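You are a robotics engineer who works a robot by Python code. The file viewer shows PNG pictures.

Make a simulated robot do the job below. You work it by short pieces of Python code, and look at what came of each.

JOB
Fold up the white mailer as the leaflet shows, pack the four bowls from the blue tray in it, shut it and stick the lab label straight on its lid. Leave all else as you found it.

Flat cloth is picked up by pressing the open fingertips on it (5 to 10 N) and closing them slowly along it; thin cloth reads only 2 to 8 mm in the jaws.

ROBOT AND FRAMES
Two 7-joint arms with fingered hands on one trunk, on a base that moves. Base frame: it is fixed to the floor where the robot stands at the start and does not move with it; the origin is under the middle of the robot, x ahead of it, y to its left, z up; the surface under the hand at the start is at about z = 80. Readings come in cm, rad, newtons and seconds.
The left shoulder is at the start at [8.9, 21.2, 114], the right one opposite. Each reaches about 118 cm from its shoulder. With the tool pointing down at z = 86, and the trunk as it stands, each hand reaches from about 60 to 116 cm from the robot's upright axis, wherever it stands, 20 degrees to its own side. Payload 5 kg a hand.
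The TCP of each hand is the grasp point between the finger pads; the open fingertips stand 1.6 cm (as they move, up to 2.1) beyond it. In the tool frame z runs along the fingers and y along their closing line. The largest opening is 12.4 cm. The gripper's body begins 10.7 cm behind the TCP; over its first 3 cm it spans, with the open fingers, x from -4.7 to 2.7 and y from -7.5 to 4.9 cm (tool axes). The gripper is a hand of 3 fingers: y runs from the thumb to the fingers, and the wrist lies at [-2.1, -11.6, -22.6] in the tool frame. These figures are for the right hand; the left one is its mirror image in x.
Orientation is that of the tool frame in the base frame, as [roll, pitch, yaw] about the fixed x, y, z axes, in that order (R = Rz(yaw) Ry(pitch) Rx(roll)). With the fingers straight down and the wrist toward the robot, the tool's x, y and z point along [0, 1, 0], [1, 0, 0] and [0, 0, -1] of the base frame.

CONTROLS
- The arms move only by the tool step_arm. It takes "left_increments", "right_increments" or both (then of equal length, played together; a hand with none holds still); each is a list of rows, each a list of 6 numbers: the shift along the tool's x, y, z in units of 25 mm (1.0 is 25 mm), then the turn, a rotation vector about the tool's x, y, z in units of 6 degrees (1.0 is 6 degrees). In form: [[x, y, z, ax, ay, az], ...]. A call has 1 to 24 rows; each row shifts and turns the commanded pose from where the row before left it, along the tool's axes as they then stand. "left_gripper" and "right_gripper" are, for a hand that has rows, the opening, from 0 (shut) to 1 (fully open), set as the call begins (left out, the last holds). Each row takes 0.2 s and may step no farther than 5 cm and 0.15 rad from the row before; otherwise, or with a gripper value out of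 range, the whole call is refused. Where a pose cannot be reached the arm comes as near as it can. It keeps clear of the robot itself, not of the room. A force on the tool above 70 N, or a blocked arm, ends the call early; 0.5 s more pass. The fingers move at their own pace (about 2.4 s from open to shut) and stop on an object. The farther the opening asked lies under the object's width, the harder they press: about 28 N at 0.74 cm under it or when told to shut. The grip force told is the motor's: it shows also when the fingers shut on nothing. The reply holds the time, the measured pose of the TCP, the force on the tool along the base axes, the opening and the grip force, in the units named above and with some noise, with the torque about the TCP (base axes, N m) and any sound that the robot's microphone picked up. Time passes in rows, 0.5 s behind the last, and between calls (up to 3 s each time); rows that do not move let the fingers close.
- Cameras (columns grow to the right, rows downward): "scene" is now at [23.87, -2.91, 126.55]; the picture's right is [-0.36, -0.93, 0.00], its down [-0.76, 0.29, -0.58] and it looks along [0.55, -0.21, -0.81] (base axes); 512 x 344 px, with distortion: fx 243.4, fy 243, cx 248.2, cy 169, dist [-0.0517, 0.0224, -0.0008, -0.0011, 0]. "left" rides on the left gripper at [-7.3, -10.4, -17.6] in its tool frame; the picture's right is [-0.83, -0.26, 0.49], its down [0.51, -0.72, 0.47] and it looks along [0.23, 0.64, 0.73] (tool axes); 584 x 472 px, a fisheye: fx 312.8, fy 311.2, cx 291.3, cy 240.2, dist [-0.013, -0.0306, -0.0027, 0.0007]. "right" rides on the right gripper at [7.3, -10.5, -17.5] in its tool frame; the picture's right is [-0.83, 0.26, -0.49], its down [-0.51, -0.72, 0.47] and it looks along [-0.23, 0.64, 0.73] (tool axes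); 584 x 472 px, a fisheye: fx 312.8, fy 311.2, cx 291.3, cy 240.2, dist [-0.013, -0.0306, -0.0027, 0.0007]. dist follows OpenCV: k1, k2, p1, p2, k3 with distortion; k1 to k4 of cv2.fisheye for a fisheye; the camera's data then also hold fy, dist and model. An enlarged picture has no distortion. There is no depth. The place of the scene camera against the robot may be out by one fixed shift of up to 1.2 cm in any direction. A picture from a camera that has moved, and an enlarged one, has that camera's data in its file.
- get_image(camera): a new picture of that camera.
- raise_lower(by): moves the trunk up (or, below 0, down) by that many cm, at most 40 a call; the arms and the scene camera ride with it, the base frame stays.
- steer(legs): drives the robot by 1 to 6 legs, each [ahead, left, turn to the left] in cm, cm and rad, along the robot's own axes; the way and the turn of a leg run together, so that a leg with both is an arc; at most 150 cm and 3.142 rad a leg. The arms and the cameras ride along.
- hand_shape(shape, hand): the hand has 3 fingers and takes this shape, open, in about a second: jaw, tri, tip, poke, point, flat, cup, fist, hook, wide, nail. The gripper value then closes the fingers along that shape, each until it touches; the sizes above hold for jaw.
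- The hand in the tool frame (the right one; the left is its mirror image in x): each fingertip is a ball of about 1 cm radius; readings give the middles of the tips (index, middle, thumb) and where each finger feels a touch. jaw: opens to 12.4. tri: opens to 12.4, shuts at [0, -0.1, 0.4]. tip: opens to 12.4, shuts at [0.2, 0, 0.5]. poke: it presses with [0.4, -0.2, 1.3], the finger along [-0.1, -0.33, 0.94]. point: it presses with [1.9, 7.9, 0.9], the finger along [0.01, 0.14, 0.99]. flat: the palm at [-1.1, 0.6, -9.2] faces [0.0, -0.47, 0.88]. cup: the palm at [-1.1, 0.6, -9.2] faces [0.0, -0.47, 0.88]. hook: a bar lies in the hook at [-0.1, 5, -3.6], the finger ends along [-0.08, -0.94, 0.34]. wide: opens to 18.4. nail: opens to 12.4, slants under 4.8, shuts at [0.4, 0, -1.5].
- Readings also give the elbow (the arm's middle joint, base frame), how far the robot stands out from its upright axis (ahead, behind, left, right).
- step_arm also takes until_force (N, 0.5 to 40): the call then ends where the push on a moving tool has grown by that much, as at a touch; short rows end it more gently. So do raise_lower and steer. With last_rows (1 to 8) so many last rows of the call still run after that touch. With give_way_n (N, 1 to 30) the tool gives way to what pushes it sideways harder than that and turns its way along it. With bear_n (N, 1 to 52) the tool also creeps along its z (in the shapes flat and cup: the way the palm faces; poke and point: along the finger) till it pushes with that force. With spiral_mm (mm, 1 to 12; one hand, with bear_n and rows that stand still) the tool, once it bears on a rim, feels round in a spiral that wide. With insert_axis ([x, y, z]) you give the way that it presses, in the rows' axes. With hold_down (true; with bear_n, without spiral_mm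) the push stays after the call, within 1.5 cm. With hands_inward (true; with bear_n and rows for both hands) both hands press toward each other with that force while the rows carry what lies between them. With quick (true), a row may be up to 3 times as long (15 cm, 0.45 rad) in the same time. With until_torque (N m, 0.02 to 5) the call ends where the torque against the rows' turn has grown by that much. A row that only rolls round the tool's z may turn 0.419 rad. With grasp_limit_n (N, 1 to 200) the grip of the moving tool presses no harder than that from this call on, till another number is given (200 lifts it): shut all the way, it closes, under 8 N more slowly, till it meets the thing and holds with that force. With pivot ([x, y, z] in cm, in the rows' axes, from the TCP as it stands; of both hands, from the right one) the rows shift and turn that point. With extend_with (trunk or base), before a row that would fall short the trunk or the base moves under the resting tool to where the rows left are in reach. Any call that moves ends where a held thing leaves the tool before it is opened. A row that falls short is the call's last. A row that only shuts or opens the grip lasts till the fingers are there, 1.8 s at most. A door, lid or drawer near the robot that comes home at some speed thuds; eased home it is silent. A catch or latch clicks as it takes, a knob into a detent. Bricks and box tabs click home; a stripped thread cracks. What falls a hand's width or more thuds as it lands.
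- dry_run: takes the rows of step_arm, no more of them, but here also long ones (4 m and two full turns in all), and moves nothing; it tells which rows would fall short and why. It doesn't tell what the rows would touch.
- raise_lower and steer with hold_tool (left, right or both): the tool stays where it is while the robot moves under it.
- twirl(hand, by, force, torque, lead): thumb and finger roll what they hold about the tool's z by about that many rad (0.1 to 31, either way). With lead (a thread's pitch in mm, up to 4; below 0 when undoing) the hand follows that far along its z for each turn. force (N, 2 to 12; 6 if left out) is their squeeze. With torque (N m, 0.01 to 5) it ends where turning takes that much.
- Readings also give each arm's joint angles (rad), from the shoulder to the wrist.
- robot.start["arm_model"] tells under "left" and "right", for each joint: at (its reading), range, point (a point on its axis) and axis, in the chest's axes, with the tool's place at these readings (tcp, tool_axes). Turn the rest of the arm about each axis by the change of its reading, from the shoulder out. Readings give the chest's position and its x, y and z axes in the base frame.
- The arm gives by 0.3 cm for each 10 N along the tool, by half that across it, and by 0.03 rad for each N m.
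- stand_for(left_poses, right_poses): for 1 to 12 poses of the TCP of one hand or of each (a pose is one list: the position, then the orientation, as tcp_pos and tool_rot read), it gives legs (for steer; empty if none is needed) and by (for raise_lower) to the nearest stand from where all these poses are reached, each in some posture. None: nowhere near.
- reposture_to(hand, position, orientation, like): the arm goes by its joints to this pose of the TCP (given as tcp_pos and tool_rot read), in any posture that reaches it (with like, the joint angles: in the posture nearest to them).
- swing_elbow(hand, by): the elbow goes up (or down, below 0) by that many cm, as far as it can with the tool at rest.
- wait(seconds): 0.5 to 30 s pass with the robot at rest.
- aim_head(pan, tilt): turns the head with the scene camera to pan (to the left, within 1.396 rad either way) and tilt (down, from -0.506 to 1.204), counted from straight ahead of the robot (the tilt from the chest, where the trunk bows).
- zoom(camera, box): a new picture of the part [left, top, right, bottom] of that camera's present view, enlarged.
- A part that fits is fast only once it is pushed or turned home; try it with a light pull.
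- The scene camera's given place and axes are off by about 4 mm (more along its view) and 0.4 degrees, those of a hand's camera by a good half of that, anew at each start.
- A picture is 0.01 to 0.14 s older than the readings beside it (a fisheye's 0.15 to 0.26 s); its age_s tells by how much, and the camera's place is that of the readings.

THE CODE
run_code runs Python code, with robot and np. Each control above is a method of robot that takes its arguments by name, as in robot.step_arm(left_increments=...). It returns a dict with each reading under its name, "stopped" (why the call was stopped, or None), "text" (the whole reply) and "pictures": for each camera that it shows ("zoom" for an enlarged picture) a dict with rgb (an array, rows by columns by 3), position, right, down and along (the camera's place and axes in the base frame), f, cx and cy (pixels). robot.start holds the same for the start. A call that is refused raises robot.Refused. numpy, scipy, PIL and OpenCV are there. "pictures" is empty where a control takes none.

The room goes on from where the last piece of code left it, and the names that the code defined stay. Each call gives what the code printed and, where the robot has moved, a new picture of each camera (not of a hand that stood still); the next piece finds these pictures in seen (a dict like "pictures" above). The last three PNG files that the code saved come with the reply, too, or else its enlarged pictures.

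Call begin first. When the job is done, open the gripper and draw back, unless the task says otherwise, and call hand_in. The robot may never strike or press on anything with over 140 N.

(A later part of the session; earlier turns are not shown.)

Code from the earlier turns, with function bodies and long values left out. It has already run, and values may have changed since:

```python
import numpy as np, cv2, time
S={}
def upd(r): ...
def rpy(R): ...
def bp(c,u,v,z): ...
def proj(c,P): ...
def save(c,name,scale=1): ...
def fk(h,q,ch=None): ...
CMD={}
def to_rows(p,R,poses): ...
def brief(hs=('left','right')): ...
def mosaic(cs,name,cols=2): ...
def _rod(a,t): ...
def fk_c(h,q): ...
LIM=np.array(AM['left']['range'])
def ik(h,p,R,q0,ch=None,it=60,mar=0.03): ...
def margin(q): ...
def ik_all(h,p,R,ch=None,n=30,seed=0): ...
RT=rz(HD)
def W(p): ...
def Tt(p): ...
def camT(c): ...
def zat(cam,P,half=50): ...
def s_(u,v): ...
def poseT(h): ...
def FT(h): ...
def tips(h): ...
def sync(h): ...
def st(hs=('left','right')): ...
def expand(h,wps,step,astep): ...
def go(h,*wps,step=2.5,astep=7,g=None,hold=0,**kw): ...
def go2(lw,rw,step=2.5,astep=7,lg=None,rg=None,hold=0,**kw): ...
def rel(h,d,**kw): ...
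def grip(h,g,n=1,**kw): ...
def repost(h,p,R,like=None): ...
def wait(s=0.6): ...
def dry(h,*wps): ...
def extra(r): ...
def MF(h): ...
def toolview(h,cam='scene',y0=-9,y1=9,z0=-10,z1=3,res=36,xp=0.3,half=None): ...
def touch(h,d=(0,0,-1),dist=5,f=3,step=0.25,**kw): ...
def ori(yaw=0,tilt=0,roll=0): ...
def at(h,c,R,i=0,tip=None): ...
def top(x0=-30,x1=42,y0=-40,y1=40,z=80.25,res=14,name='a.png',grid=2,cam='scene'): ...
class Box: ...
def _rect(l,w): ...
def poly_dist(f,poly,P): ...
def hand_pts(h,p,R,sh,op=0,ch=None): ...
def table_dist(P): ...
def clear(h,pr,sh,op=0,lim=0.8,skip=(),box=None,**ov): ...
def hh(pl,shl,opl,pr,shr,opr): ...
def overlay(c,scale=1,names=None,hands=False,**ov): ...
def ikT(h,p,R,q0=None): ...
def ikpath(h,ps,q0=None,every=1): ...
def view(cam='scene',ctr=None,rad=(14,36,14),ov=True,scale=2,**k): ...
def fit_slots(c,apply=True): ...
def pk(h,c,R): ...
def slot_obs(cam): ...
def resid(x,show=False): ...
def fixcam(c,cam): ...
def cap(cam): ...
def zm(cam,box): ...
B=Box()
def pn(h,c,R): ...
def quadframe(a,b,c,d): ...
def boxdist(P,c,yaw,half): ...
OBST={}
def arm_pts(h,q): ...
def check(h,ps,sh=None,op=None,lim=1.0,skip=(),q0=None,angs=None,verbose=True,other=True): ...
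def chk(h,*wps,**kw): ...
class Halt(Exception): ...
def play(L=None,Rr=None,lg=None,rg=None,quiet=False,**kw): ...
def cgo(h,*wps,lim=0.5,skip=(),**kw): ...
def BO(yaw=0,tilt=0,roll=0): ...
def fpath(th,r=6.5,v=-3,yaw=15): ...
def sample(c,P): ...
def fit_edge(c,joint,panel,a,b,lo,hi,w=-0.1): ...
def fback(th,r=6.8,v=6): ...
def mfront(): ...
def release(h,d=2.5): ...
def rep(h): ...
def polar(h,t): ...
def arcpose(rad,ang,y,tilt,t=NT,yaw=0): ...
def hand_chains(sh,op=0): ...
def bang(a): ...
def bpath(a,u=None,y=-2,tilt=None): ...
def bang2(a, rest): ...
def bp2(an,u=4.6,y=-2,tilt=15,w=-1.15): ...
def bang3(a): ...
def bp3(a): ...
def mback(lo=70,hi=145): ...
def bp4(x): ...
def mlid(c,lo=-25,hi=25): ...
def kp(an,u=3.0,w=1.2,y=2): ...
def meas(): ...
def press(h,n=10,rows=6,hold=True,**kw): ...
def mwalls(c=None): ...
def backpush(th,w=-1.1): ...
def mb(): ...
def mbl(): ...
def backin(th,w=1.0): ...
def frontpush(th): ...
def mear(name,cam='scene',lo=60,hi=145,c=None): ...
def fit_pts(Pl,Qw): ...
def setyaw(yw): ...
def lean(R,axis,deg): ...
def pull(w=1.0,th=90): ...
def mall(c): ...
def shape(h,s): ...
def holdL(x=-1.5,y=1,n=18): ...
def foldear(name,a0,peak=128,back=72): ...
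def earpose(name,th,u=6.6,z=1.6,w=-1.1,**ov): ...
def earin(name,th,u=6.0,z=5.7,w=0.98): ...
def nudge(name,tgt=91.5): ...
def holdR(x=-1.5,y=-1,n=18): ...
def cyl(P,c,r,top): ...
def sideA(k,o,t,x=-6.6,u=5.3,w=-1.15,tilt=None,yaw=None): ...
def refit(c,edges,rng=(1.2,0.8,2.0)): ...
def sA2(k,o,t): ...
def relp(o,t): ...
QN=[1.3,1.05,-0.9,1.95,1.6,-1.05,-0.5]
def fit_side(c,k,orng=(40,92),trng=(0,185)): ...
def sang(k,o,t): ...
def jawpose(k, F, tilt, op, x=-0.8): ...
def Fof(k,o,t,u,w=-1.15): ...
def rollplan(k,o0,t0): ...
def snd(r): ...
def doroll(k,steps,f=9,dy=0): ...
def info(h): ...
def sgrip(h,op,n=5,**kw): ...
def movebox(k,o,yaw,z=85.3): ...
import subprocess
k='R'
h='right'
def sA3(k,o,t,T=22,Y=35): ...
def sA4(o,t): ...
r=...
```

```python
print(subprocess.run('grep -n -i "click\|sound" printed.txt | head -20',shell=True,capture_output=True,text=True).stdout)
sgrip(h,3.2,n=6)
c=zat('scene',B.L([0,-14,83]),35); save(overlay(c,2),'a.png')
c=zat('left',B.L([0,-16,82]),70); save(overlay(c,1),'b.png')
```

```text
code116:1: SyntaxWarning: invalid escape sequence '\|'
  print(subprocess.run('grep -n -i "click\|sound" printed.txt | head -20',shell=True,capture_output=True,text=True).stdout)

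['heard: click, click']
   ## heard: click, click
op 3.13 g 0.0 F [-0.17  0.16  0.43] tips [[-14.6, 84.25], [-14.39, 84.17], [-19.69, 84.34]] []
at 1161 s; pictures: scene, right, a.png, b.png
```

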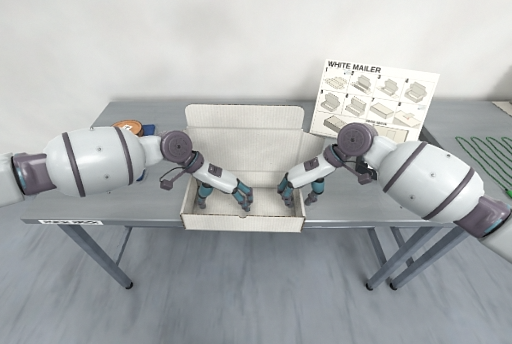

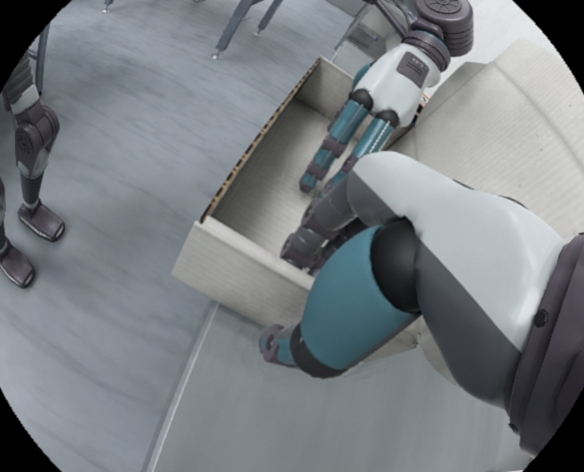

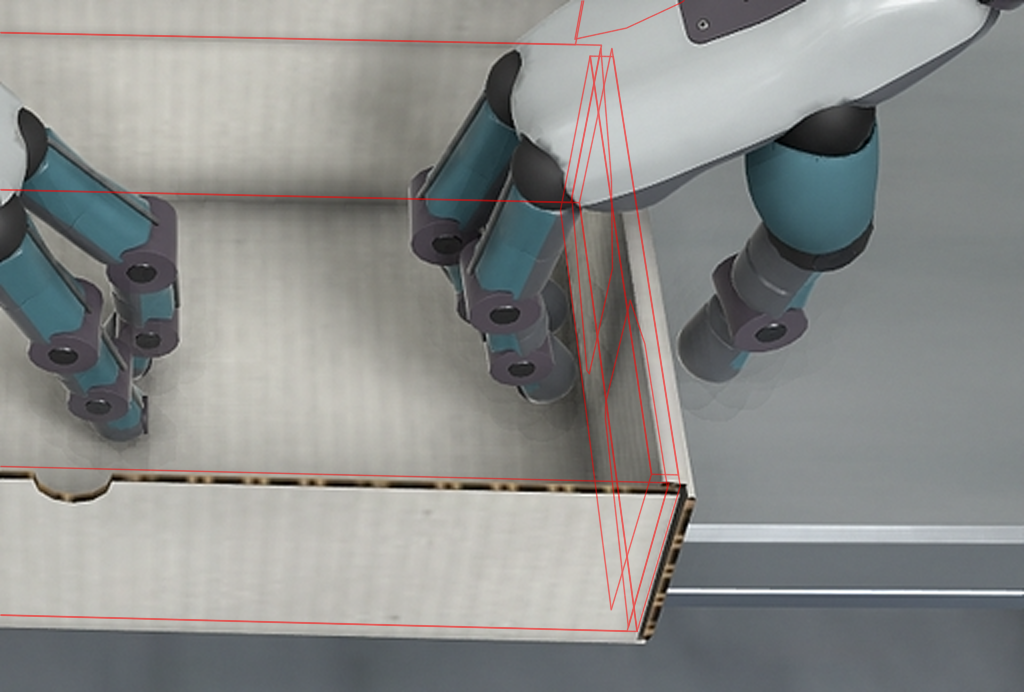

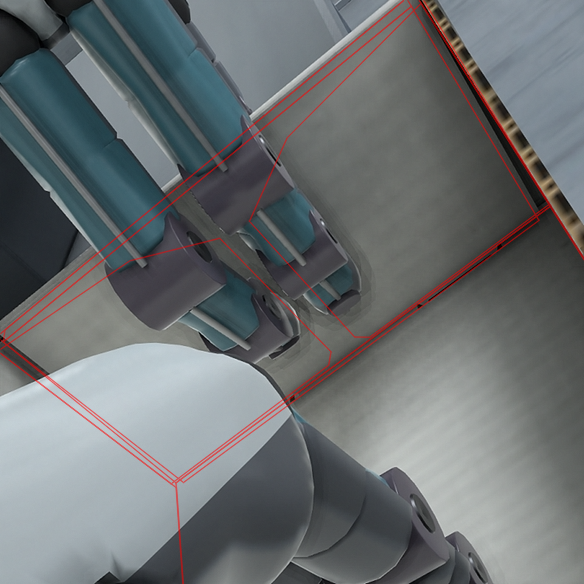

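```python
B.a.update(sang(k,90,180))
pc=B.loc(CMD[h][0]); print(pc)
go(h,(B.L([-0.8,-16.85,82.8]),BO(90,0)),step=0.8,until_force=5,quiet=True); st(h)
sgrip(h,0.4,n=7)
sgrip(h,4.0,n=6)
r=rel(h,[0,0,9],step=1.5,quiet=True); snd(r)
r=go(h,(B.L([-3,-27,98]),BO(80,0)),quiet=True)
c=zat('left',B.L([0,-16,82]),70); save(c,'b.png')
c=zat('scene',B.L([0,-14,83]),35); save(overlay(c,2),'a.png')
```

```text
[ -0.78 -17.13  84.47]
R p [-13.71 -14.78  82.74] F [-0.81  0.45 -0.1 ] op 3.13 g 0.1 dcmd [-0.01 -0.03  0.06] 0.3deg mar 0.79 el [-47. -53. 104.]
op 0.62 g 11.2 F [-0.23 -1.44 -0.01] tips [[-15.71, 82.21], [-15.59, 82.34], [-18.28, 82.44]] [True, True, True]
op 3.93 g 0.2 F [ 0.   -0.43  0.04] tips [[-13.88, 82.3], [-13.93, 82.42], [-19.96, 82.41]] []
at 1173 s; pictures: scene, right, b.png, a.png
```

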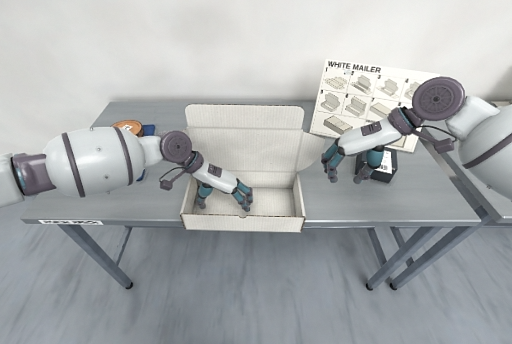

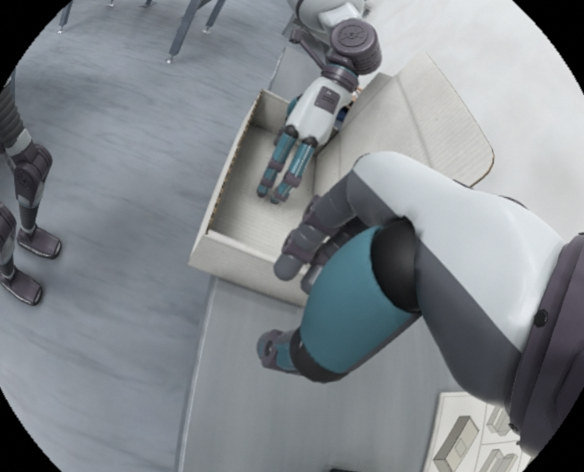

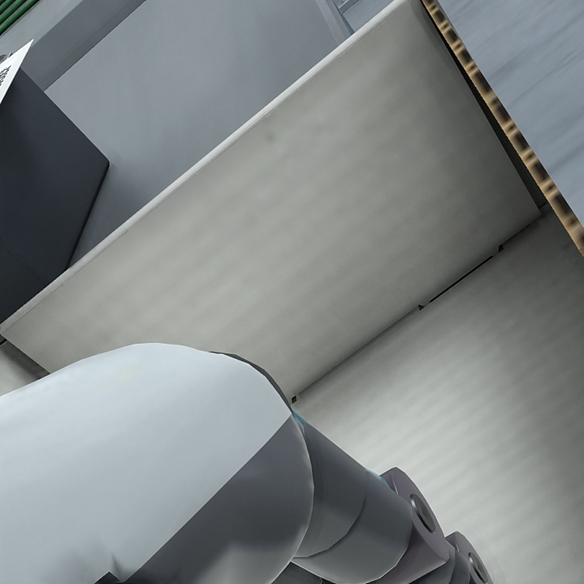

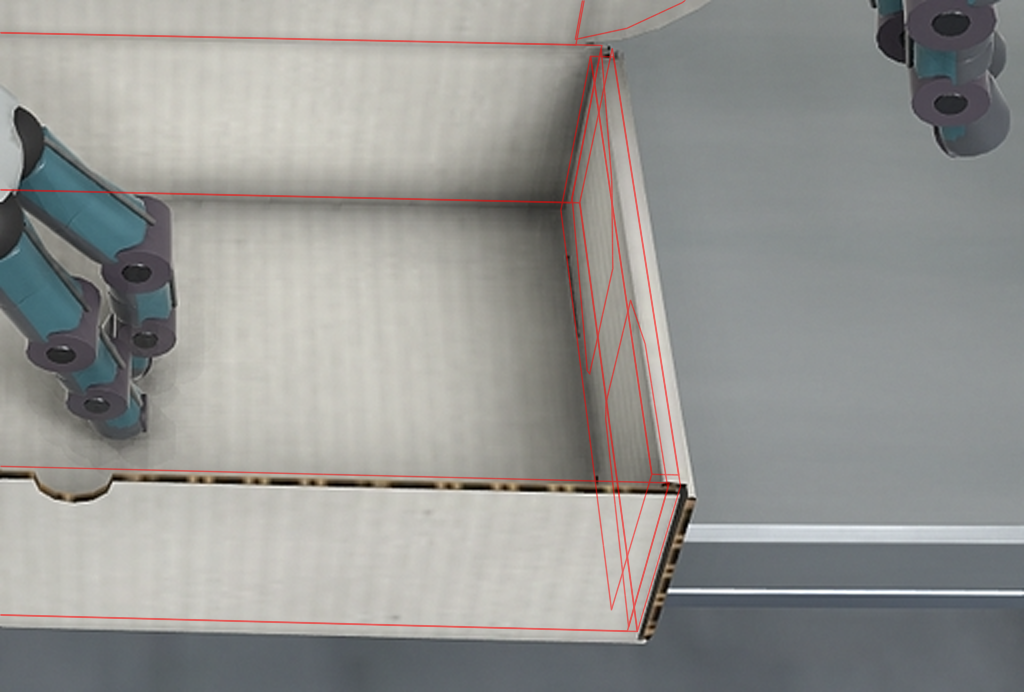

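```python
release('left',3); rel('left',[0,0,8],quiet=True)
sgrip('left',4.0,n=8)
locL=np.array([-0.8,16.8,85.3]); locR=np.array([-0.8,-16.9,85.3])
cgo('left',(B.L(locL+[0,0,8]),BO(-90,0)),(B.L(locL),BO(-90,0)),lim=0.3,quiet=True)
cgo('right',(B.L(locR+[0,0,8]),BO(90,0)),(B.L(locR),BO(90,0)),lim=0.3,quiet=True)
sgrip('left',0.3,n=7,grasp_limit_n=10); sgrip('right',0.3,n=7,grasp_limit_n=10)
o0=B.o[:2].copy(); y0=B.yaw; L=[];Rr=[]
for s in np.linspace(0,1,9)[1:]:
    B.o[:2]=o0+(np.array([-5.0,3.0])-o0)*s; B.yaw=y0*(1-s)
    L.append((B.L(locL+[0,0,0.1]),BO(-90,0))); Rr.append((B.L(locR+[0,0,0.1]),BO(90,0)))
L+=[L[-1]]*3; Rr+=[Rr[-1]]*3
r=play(L,Rr,quiet=True); snd(r); print(r['stopped']); info('left'); info('right')
sgrip('left',4.0,grasp_limit_n=200); sgrip('right',4.0,grasp_limit_n=200)
go2([(CMD['left'][0]+[0,0,8],None),(B.L([-4,28,100]),None)],[(CMD['right'][0]+[0,0,8],None),(B.L([-6,-30,100]),None)],quiet=True)
c=view(); save(overlay(c,2),'a.png')
```

```text
op 4.06 g 0.0 F [ 0.05 -0.04 -0.06] tips [[3.12, 91.33], [3.04, 91.24], [9.18, 91.31]] []
op 0.70 g 10.1 F [ 0.04 -0.12  0.06] tips [[16.05, 84.85], [15.87, 84.95], [18.53, 85.09]] [True, True, True]
op 1.32 g 10.3 F [-0.16  1.76 -0.12] tips [[-15.36, 85.19], [-15.34, 85.11], [-17.92, 85.32]] [True, True, True]
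None
op 0.79 g 10.0 F [ 0.02 -0.65  0.07] tips [[15.99, 84.97], [15.89, 84.99], [18.44, 85.22]] [True, True, True]
op 1.04 g 9.7 F [0.16 0.69 0.1 ] tips [[-15.2, 85.09], [-15.2, 85.05], [-17.83, 85.42]] [True, True, True]
op 3.98 g 0.0 F [-0.15 -0.05  0.02] tips [[14.01, 85.0], [14.01, 85.1], [20.07, 85.19]] []
op 3.97 g 0.1 F [ 0.21 -0.08 -0.1 ] tips [[-13.69, 85.06], [-13.75, 85.04], [-19.92, 85.17]] []
at 1203 s; pictures: scene, right, left, a.png
```

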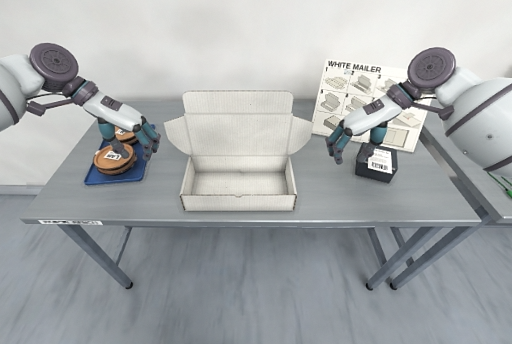

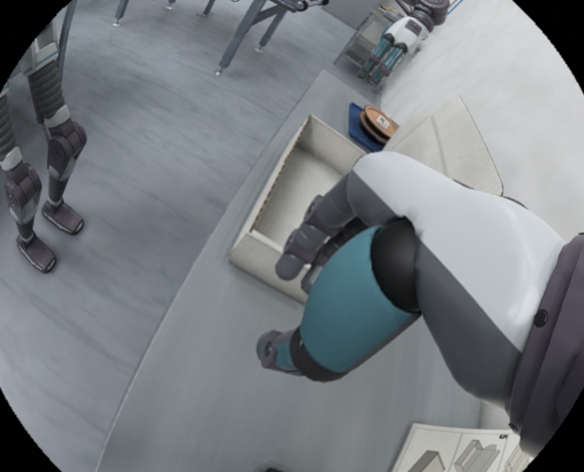

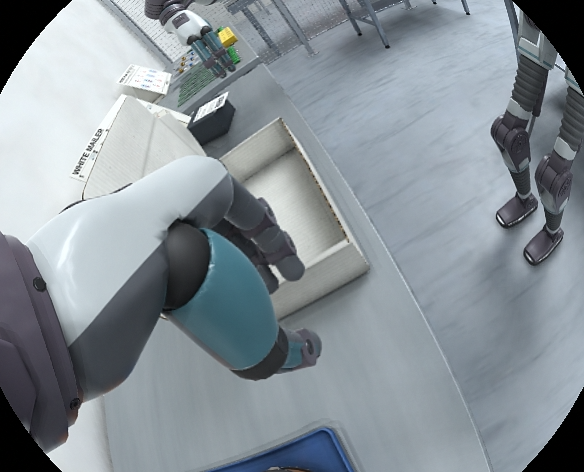

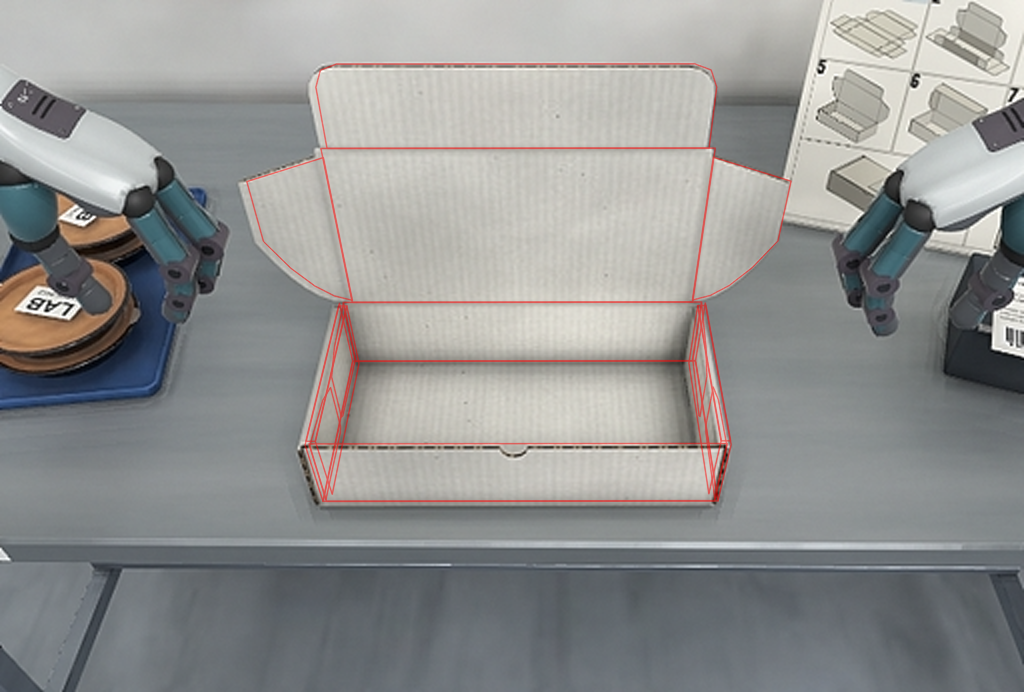

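```python
B.o[1]=3.33
h='left'
wps=[(np.array([-14,40,100]),ori(-30,20)),(np.array([-13,52,89]),ori(0,52))]
q,w=chk(h,*wps,lim=1.0,verbose=False); print(q,w)
cgo(h,*wps,quiet=True,hold=2)
cL=cap('left'); print(cL['position'])
cz=zat('left',[10,49,83],75); save(cz,'a.png'); cLz1=cz
r=upd(robot.aim_head(pan=0.55,tilt=0.7))
cs=zat('scene',[13,49,83],48); save(cs,'b.png',2); cSz1=cs; print(cs['position'])
```

```text
[ 1.71  1.48 -2.16  1.91 -1.16 -0.92  2.6 ] {}
[-33.51  44.87  91.64]
[-59.2    5.37 145.64]
at 1209 s; pictures: scene, left, a.png, b.png
```

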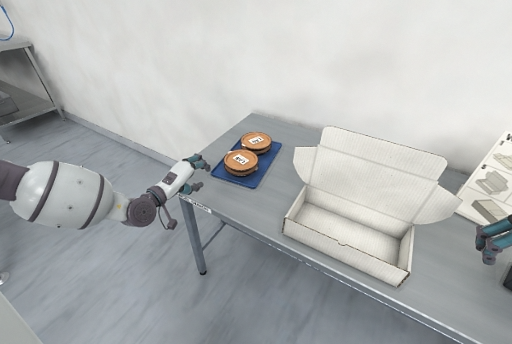

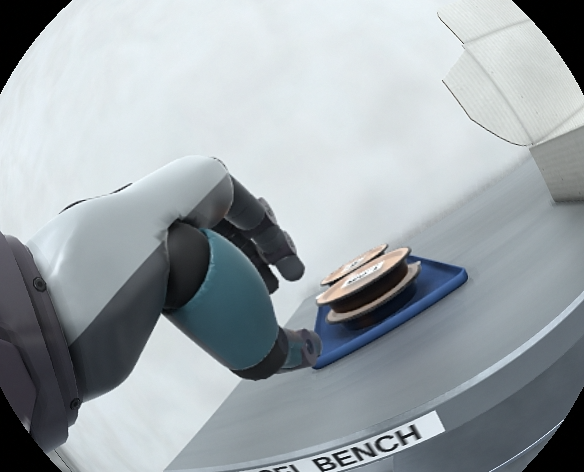

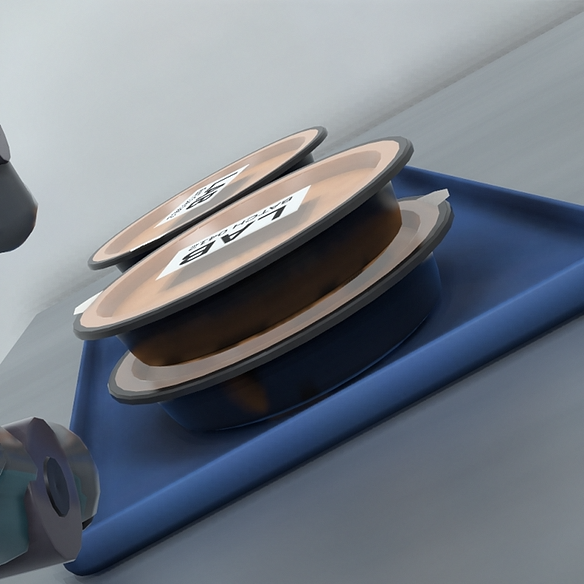

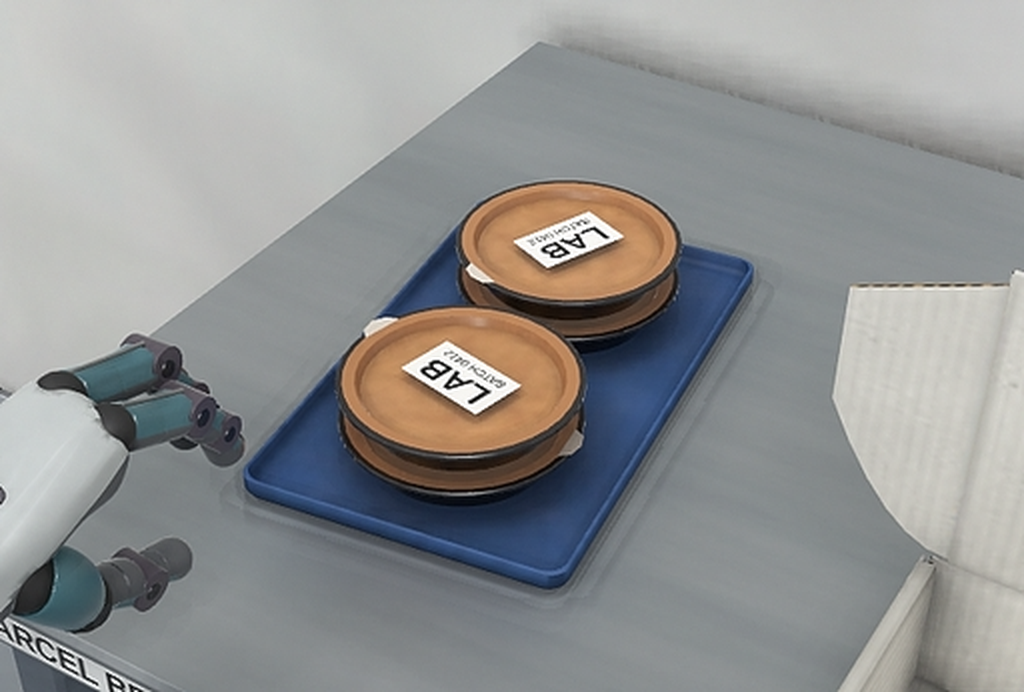

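```python
from scipy.optimize import least_squares
def circ(cx,cy,z,r,n=180):
    t=np.linspace(0,2*np.pi,n,endpoint=False); return np.stack([cx+r*np.cos(t),cy+r*np.sin(t),np.full(n,z)],1)
def dcurve(c,P,uv):
    Q=proj(c,P); return np.linalg.norm(Q-np.array(uv,float),axis=1).min()
def fitb(obs,x0,th=0.3):
    def f(x):
        return [dcurve(c,circ(x[0],x[1],x[2]-th*e,x[3],1440),uv)*w for c,uv,e,w in obs]
    s=least_squares(f,x0,diff_step=1e-3,x_scale=1); print(s.x.round(2),np.round(s.fun,1)); return s.x
hs=lambda u,v:((u+0.5)/2-0.5,(v+0.5)/2-0.5)
oF=[(cSz1,hs(336,385),0.5,2),(cSz1,hs(588,385),0.5,2),(cSz1,hs(462,305),0,2),(cSz1,hs(462,467),1,2),
    (cLz1,(73,326),0.5,1),(cLz1,(413,148),0.5,1),(cLz1,(240,205),0,1),(cLz1,(330,155),0,1),(cLz1,(250,291),1,1),(cLz1,(150,332),1,1)]
xF=fitb(oF,[5.5,48.3,86.3,7])
oB=[(cSz1,hs(456,243),0.5,2),(cSz1,hs(683,247),0.5,2),(cSz1,hs(570,180),0,2),(cSz1,hs(570,309),1,2),
    (cLz1,(89,263),0.5,1),(cLz1,(326,132),0.5,1),(cLz1,(200,181),0,1)]
xB=fitb(oB,[20.8,50.2,86.3,7])
def drawc(c,cs,scale=2):
    im=cv2.resize(np.asarray(c['rgb']).astype(np.uint8),None,fx=scale,fy=scale,interpolation=cv2.INTER_CUBIC)
    for P,col in cs:
        uv=(proj(c,P)+0.5)*scale-0.5; cv2.polylines(im,[np.round(uv*16).astype(np.int32)],True,col,1,cv2.LINE_AA,4)
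    return im
cs_=[(circ(*x),(255,0,0)) for x in (xF,xB)]+[(circ(x[0],x[1],x[2]-2.8,x[3]),(0,255,0)) for x in (xF,xB)]+[(circ(xF[0],xF[1],80.4,5.6),(255,255,0))]
save(drawc(cLz1,cs_),'a.png'); save(drawc(cSz1,cs_),'b.png')
```

```text
[ 6.3  48.87 85.16  7.24] [4.  1.3 1.7 3.6 4.2 3.2 0.5 6.  4.5 1.2]
[21.39 50.42 85.56  7.12] [0.8 0.8 0.7 0.7 0.9 1.8 1.3]
at 1209 s; pictures: a.png, b.png
```

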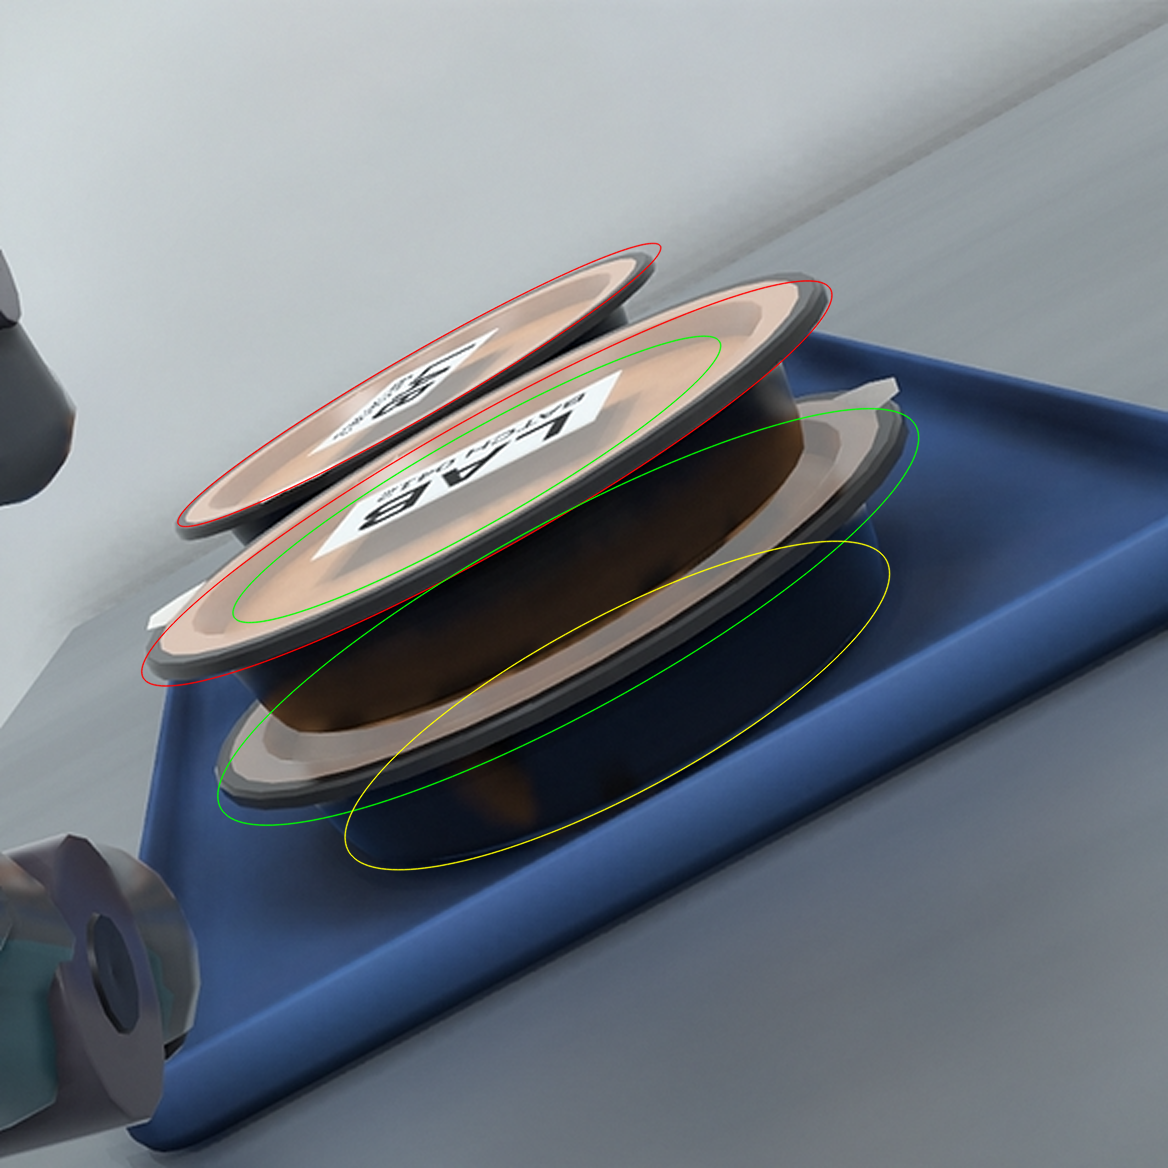

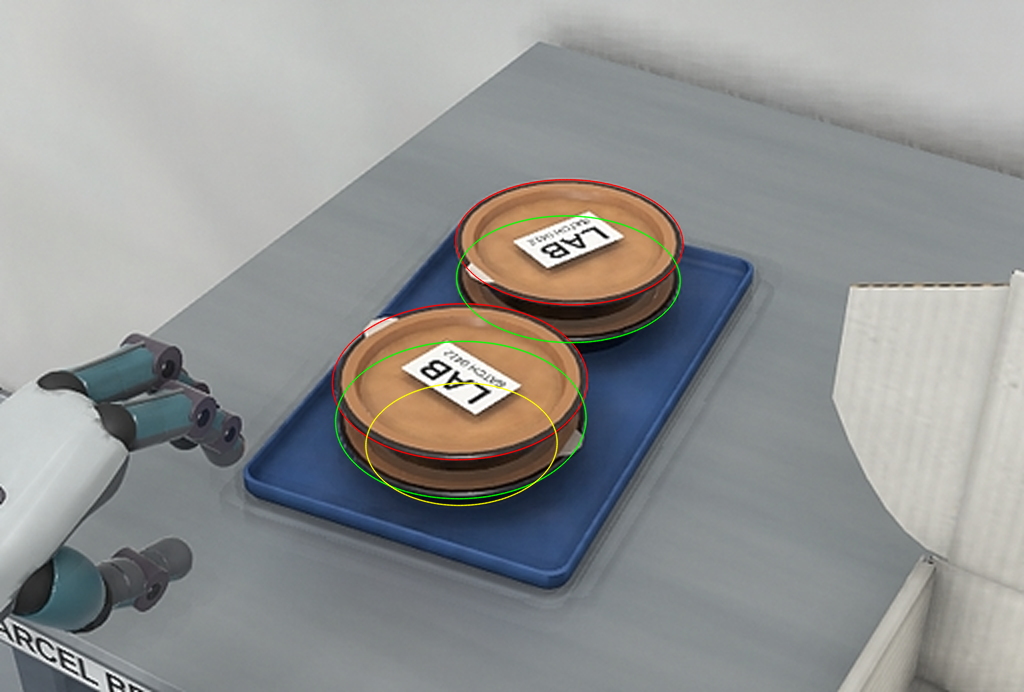

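```python
r=upd(robot.aim_head(pan=0.3,tilt=0.7))
go(h,(np.array([-16,42,102]),ori(-30,25)),(np.array([-24,24,104]),ori(-75,0)),quiet=True)
shape(h,'wide')
ims=[]
for g in (1.0,0.9,0.84,0.77,0.68):
    r=grip(h,g,n=5,quiet=True); print(g,S[h+'_opening'],np.array(S[h+'_fingertips']).tolist())
    if g in (0.9,0.77):
        c=zat('scene',CMD[h][0]+[0,0,4],50); ims.append(c)
def toolview(c,h,pr=None,res=30):
    # orthographic resample on the tool's y-z plane
    p,R=pr or poseT(h); ys=np.arange(-14,14,1/res); zs=np.arange(-14,3,1/res)
    Y,Z=np.meshgrid(ys,zs); P=p+Y[...,None]*R[:,1]+Z[...,None]*R[:,2]
    uv=proj(c,P.reshape(-1,3)).astype(np.float32).reshape(len(zs),len(ys),2)
    im=cv2.remap(np.asarray(c['rgb']).astype(np.uint8),uv[...,0],uv[...,1],cv2.INTER_CUBIC)
    for y in range(-14,15,2): cv2.line(im,(int((y+14)*res),0),(int((y+14)*res),im.shape[0]),(255,255,0) if y==0 else (200,60,60),1); cv2.putText(im,str(y),(int((y+14)*res)+2,12),0,0.4,(255,0,0))
    for z in range(-14,3,2): cv2.line(im,(0,int((z+14)*res)),(im.shape[1],int((z+14)*res)),(255,255,0) if z==0 else (200,60,60),1); cv2.putText(im,str(z),(2,int((z+14)*res)-2),0,0.4,(255,0,0))
    return im
save(np.vstack([toolview(c,h) for c in ims]),'a.png')
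```

```text
1.0 18.32 [[-0.76, 10.08, -1.9], [1.48, 10.15, -1.78], [0.04, -10.34, -1.88]]
0.9 16.61 [[-0.79, 9.15, -0.97], [1.56, 9.24, -0.87], [-0.02, -9.39, -1.14]]
0.84 15.47 [[-0.79, 8.59, -0.57], [1.63, 8.71, -0.46], [0.07, -8.71, -0.7]]
0.77 14.1 [[-0.81, 7.89, -0.08], [1.58, 8.0, -0.05], [-0.04, -8.13, -0.31]]
0.68 12.43 [[-0.83, 7.2, 0.37], [1.58, 7.22, 0.49], [0.04, -7.28, 0.18]]
at 1226 s; pictures: scene, left, a.png
```

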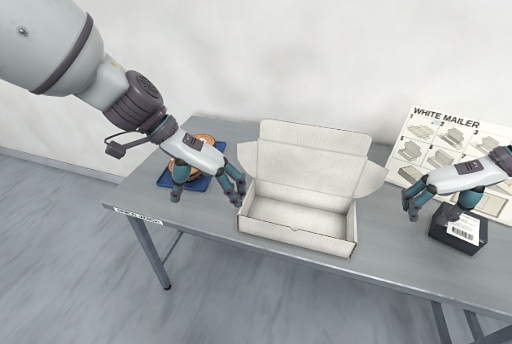

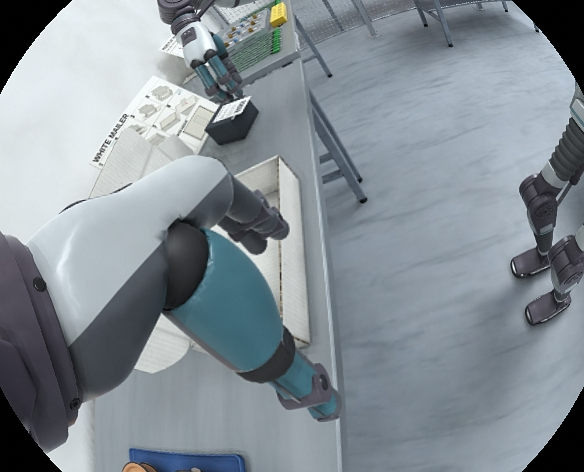

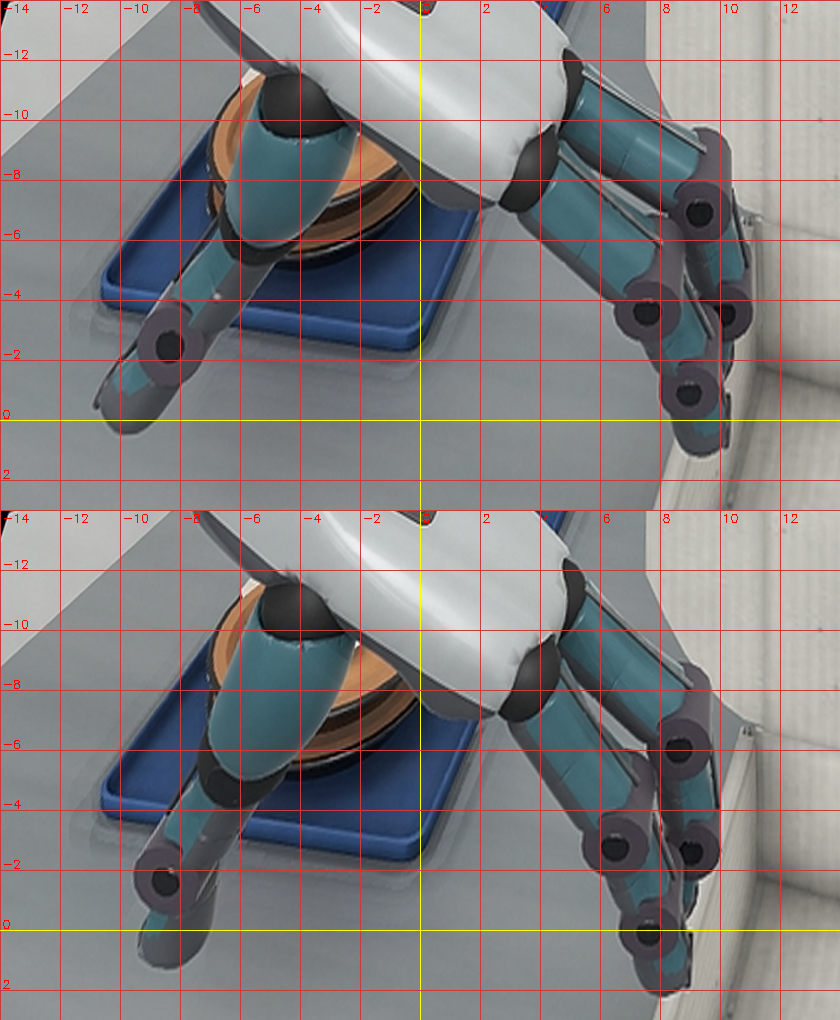

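```python
_hc0=hand_chains
def hand_chains(sh,op=0):
    ch=_hc0(sh,op)
    if sh=='wide':
        xs=[12.4,14.1,16.6,18.4]; I=lambda ys: float(np.interp(op,xs,ys))
        ch['index']=[(0.7,3.8,-10,1.2),(0.8,I([7.2,7.5,8.3,8.8]),I([-5.2,-5.4,-6.2,-7]),1.1),(0.8,I([7.6,8.1,9.3,10.1]),I([-1.6,-2,-2.9,-3.8]),1.0),(0.8,I([7.2,7.9,9.15,10.1]),I([0.4,-0.08,-0.97,-1.9]),0.95)]
        ch['middle']=[(-1.6,4.0,-9.3,1.2),(-1.6,I([8,8.5,9.2,9.7]),I([-4.8,-5.3,-6.3,-7.2]),1.05),(-1.6,I([7.9,8.7,9.9,10.6]),I([-1.4,-2,-2.9,-3.8]),1.0),(-1.6,I([7.2,8.0,9.24,10.15]),I([0.5,-0.05,-0.87,-1.8]),0.95)]
        ch['thumb']=[(0.5,-3.4,-11.5,1.9),(0.2,I([-5.8,-5.8,-5.6,-5.7]),-6.5,1.4),(0,I([-7.3,-8.0,-8.1,-8.4]),I([-2.1,-2.6,-3.2,-3.5]),1.15),(0,I([-7.28,-8.13,-9.39,-10.34]),I([0.18,-0.31,-1.14,-1.88]),1.05)]
    return ch
for nm,uv,z,x in (('Ftop',(378,325),85.5,xF),('Flow',(574,446),82.95,xF),('Btop',(476,275),85.5,xB)):
    P=bp(cSz1,*hs(*uv),z); d=P[:2]-x[:2]; print(nm,P.round(1),np.linalg.norm(d).round(1),np.degrees(np.arctan2(d[1],d[0])).round(0))
for uv in ((244,470),(556,582),(755,260)): print(bp(cSz1,*hs(*uv),81.4).round(1))
print(OBST.keys() if isinstance(OBST,dict) else OBST)
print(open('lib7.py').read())
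def bowlpose(c,z,yaw):
    R=ori(yaw,0); return (np.array([c[0],c[1],z])-R@np.array([0.2,0,0]),R)
for nm,pr in [('F',bowlpose(xF,82.3,-55)),('B',bowlpose(xB,82.3,-55)),('B-20',bowlpose(xB,82.3,-20)),('Bup',bowlpose(xB,95,-55)),('R',bowlpose(B.L([0.3,-7.3,0]),82.3,-55)),('L',bowlpose(B.L([0.3,7.7,0]),82.3,-55))]:
    q,ok=ikT(h,*pr); print(nm,ok,q,margin(q))
```

```text
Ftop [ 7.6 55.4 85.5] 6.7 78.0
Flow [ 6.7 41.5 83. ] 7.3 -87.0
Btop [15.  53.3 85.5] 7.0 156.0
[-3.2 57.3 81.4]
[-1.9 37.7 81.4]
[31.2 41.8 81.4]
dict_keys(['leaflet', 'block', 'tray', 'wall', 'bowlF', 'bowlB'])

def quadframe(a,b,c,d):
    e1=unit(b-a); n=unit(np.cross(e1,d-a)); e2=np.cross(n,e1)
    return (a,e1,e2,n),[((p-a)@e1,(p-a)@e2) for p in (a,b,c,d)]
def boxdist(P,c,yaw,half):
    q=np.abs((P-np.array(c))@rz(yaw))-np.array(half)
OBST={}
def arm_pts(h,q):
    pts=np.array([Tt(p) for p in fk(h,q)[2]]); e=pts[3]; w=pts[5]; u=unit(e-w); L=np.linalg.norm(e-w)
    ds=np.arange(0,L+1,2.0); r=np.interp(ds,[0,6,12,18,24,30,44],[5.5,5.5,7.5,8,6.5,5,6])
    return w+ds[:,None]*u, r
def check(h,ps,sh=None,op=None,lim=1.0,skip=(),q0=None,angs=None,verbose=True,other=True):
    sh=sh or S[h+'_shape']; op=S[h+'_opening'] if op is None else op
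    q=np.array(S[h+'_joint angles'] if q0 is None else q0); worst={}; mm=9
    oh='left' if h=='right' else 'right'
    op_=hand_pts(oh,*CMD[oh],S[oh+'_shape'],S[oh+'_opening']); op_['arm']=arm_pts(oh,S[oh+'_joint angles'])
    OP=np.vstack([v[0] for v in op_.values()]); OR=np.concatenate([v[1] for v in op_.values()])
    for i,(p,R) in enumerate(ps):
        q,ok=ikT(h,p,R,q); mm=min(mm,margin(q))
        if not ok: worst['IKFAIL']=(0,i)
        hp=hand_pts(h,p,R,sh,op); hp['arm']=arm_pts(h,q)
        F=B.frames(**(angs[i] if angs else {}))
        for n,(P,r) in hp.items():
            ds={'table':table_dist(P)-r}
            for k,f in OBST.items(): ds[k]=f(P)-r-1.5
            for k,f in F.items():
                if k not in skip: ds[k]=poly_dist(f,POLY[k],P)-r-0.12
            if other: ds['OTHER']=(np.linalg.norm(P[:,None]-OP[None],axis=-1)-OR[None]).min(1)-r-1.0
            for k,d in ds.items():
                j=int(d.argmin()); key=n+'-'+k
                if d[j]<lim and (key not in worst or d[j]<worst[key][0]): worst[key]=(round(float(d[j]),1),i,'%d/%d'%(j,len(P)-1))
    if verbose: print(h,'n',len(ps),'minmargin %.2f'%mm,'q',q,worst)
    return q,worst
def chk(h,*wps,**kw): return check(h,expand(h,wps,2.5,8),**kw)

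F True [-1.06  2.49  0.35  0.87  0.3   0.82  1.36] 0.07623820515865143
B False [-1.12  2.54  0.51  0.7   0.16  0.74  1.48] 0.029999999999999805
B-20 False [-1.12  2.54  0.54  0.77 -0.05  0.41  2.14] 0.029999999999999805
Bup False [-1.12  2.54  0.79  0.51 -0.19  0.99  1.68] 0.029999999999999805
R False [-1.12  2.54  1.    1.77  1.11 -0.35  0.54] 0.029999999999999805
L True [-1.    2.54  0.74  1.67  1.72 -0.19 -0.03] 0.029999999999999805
at 1226 s; pictures: none, as the robot has not moved
```

```python
print(S['left_joint angles'],QN,LIM.T); st()
for nm,pr in [('F',bowlpose(xF,82.3,-55)),('B',bowlpose(xB,82.3,-55)),('B-20',bowlpose(xB,82.3,-20)),('Bup',bowlpose(xB,95,-55)),('R',bowlpose(B.L([0.3,-7.3,0]),82.3,-55)),('L',bowlpose(B.L([0.3,7.7,0]),82.3,-55))]:
    q,ok=ikT(h,*pr,np.array(QN)); print(nm,ok,q,margin(q))
ps=[bowlpose(xF,82.3,-55),bowlpose(xB,82.3,-55),bowlpose(xB,95,-55),bowlpose(B.L([0.3,-7.3,0]),82.3,-55)]
lp=[[float(x) for x in W(p)]+[float(x) for x in rpy(RT@R)] for p,R in ps]
r=robot.stand_for(left_poses=lp); print(r['text'] if isinstance(r,dict) else r)
```

```text
[-0.14, 2.494, 0.042, 2.164, 0.178, 0.403, 1.36] [1.3, 1.05, -0.9, 1.95, 1.6, -1.05, -0.5] [[-1.15 -0.4  -2.57  0.03 -2.86 -2.01 -3.  ]
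 [ 2.97  2.57  2.57  2.51  2.86  2.01  3.  ]]
L p [-23.98  24.02 104.02] F [-0.1   0.28  0.2 ] op 12.43 g 0.0 dcmd [-0.02 -0.02 -0.02] 0.4deg mar 0.07 el [-50.  50. 160.]
R p [-10.71 -26.76 100.05] F [-0.46  0.36  0.4 ] op 3.97 g 0.0 dcmd [-0.29 -0.24 -0.05] 0.2deg mar 0.53 el [-47. -58. 113.]
F True [ 1.36  0.81 -0.91  0.88  1.73 -1.15 -1.17] 0.8405056757305338
B False [ 1.54  0.57 -0.91  0.46  1.66 -1.24 -1.32] 0.43000000000000005
B-20 False [ 1.67  0.38 -0.98  0.06  1.64 -0.86 -1.01] 0.03
Bup False [ 1.68  0.59 -0.89  0.46  1.59 -1.36 -1.24] 0.43000000000000005
R True [ 1.31  0.5  -1.17  1.61  1.   -0.99  0.02] 0.8990825311861794
L True [ 1.26  0.74 -1.09  1.67  1.19 -0.94 -0.19] 0.8468169399525067
legs: [[22.5, 7.5, 0.0]]
by: -10.0
at 1226 s; pictures: scene
```

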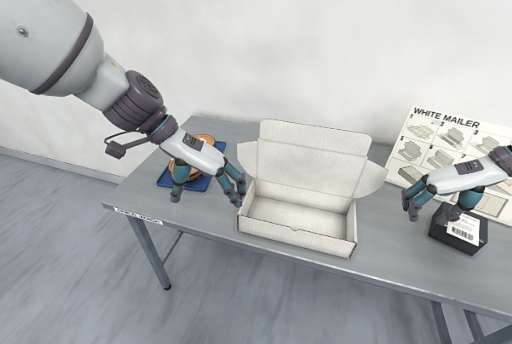

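```python
r=repost(h,np.array([-20,30,104.]),ori(-55,0),like=QN); st()
for d in [(12,10),(14,14),(16,10),(18,14)]:
    out=[]
    for nm,pr in [('F',bowlpose(xF,82.3,-55)),('B',bowlpose(xB,82.3,-55)),('Bup',bowlpose(xB,95,-55)),('R',bowlpose(B.L([0.3,-7.3,0]),82.3,-55)),('Rup',bowlpose(B.L([-2,-7.3,0]),95,-55)),('L',bowlpose(B.L([0.3,7.7,0]),82.3,-55)),('mid',bowlpose([-10,28],96,-55))]:
        q,ok=ikT(h,pr[0]-[d[0],d[1],0],pr[1],np.array(QN)); out.append((nm,ok,round(margin(q),2),round(q[3],2)))
    print(d,out)
```

```text
L p [-19.97  29.97 103.88] F [-0.14 -1.33 -0.3 ] op 12.43 g 0.1 dcmd [0. 0. 0.] 0.0deg mar 0.39 el [-60.  67. 121.]
R p [-10.71 -26.76 100.03] F [0.  0.  0.1] op 3.97 g 0.0 dcmd [-0.29 -0.24 -0.03] 0.2deg mar 0.53 el [-47. -58. 112.]
(12, 10) [('F', True, 0.99, np.float64(1.52)), ('B', True, 0.9, np.float64(0.93)), ('Bup', True, 0.78, np.float64(1.07)), ('R', True, 0.66, np.float64(1.85)), ('Rup', True, 0.5, np.float64(2.02)), ('L', True, 0.53, np.float64(1.98)), ('mid', True, 0.28, np.float64(2.24))]
(14, 14) [('F', True, 0.88, np.float64(1.63)), ('B', True, 0.95, np.float64(1.1)), ('Bup', True, 0.81, np.float64(1.22)), ('R', True, 0.66, np.float64(1.85)), ('Rup', True, 0.5, np.float64(2.01)), ('L', True, 0.51, np.float64(2.0)), ('mid', True, 0.22, np.float64(2.3))]
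(16, 10) [('F', True, 0.88, np.float64(1.64)), ('B', True, 0.94, np.float64(1.12)), ('Bup', True, 0.8, np.float64(1.24)), ('R', True, 0.57, np.float64(1.95)), ('Rup', True, 0.41, np.float64(2.11)), ('L', True, 0.44, np.float64(2.07)), ('mid', True, 0.18, np.float64(2.33))]
(18, 14) [('F', True, 0.77, np.float64(1.74)), ('B', True, 0.98, np.float64(1.26)), ('Bup', True, 0.84, np.float64(1.37)), ('R', True, 0.57, np.float64(1.94)), ('Rup', True, 0.42, np.float64(2.1)), ('L', True, 0.42, np.float64(2.1)), ('mid', True, 0.12, np.float64(2.39))]
at 1231 s; pictures: scene, left
```

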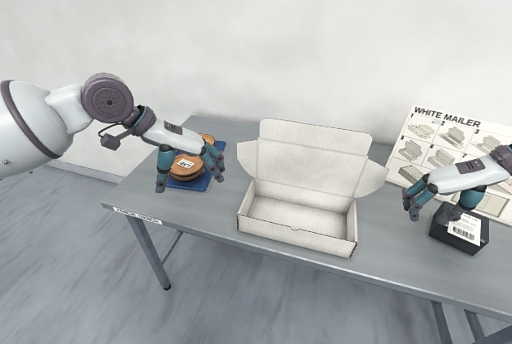

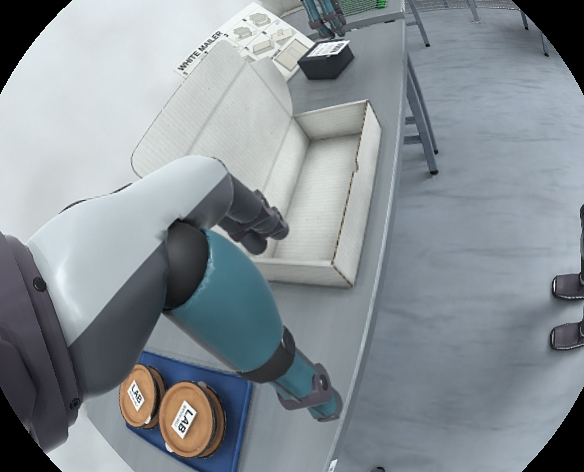

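```python
cgo('right',(np.array([-23,-42,100.]),ori(75,0)),quiet=True)
r=upd(robot.steer(legs=[[12,12,0]])); extra(r); sync('left'); sync('right'); st(); print(S['robot x, y, heading'] if 'robot x, y, heading' in S else None)
r=upd(robot.aim_head(pan=0.25,tilt=0.8))
c=zat('scene',[13,49,83],55); 
cs_=[(circ(x[0],x[1],85.5,7.1),(255,0,0)) for x in (xF,xB)]+[(circ(x[0],x[1],82.95,7.1),(0,255,0)) for x in (xF,xB)]
save(drawc(c,cs_),'a.png')
c2=view(); save(overlay(c2,2),'b.png')
```

```text
L p [ -8.07  41.69 104.1 ] F [ 0.29 -0.21  0.  ] op 12.43 g 0.1 dcmd [0. 0. 0.] 0.0deg mar 0.39 el [-48.  79. 122.]
R p [-10.86 -30.09 100.17] F [ 0.37  0.14 -0.5 ] op 3.97 g 0.1 dcmd [0. 0. 0.] 0.0deg mar 0.61 el [-54. -56. 123.]
[1.79, 36.11, -0.358]
at 1235 s; pictures: scene, right, left, a.png, b.png
```

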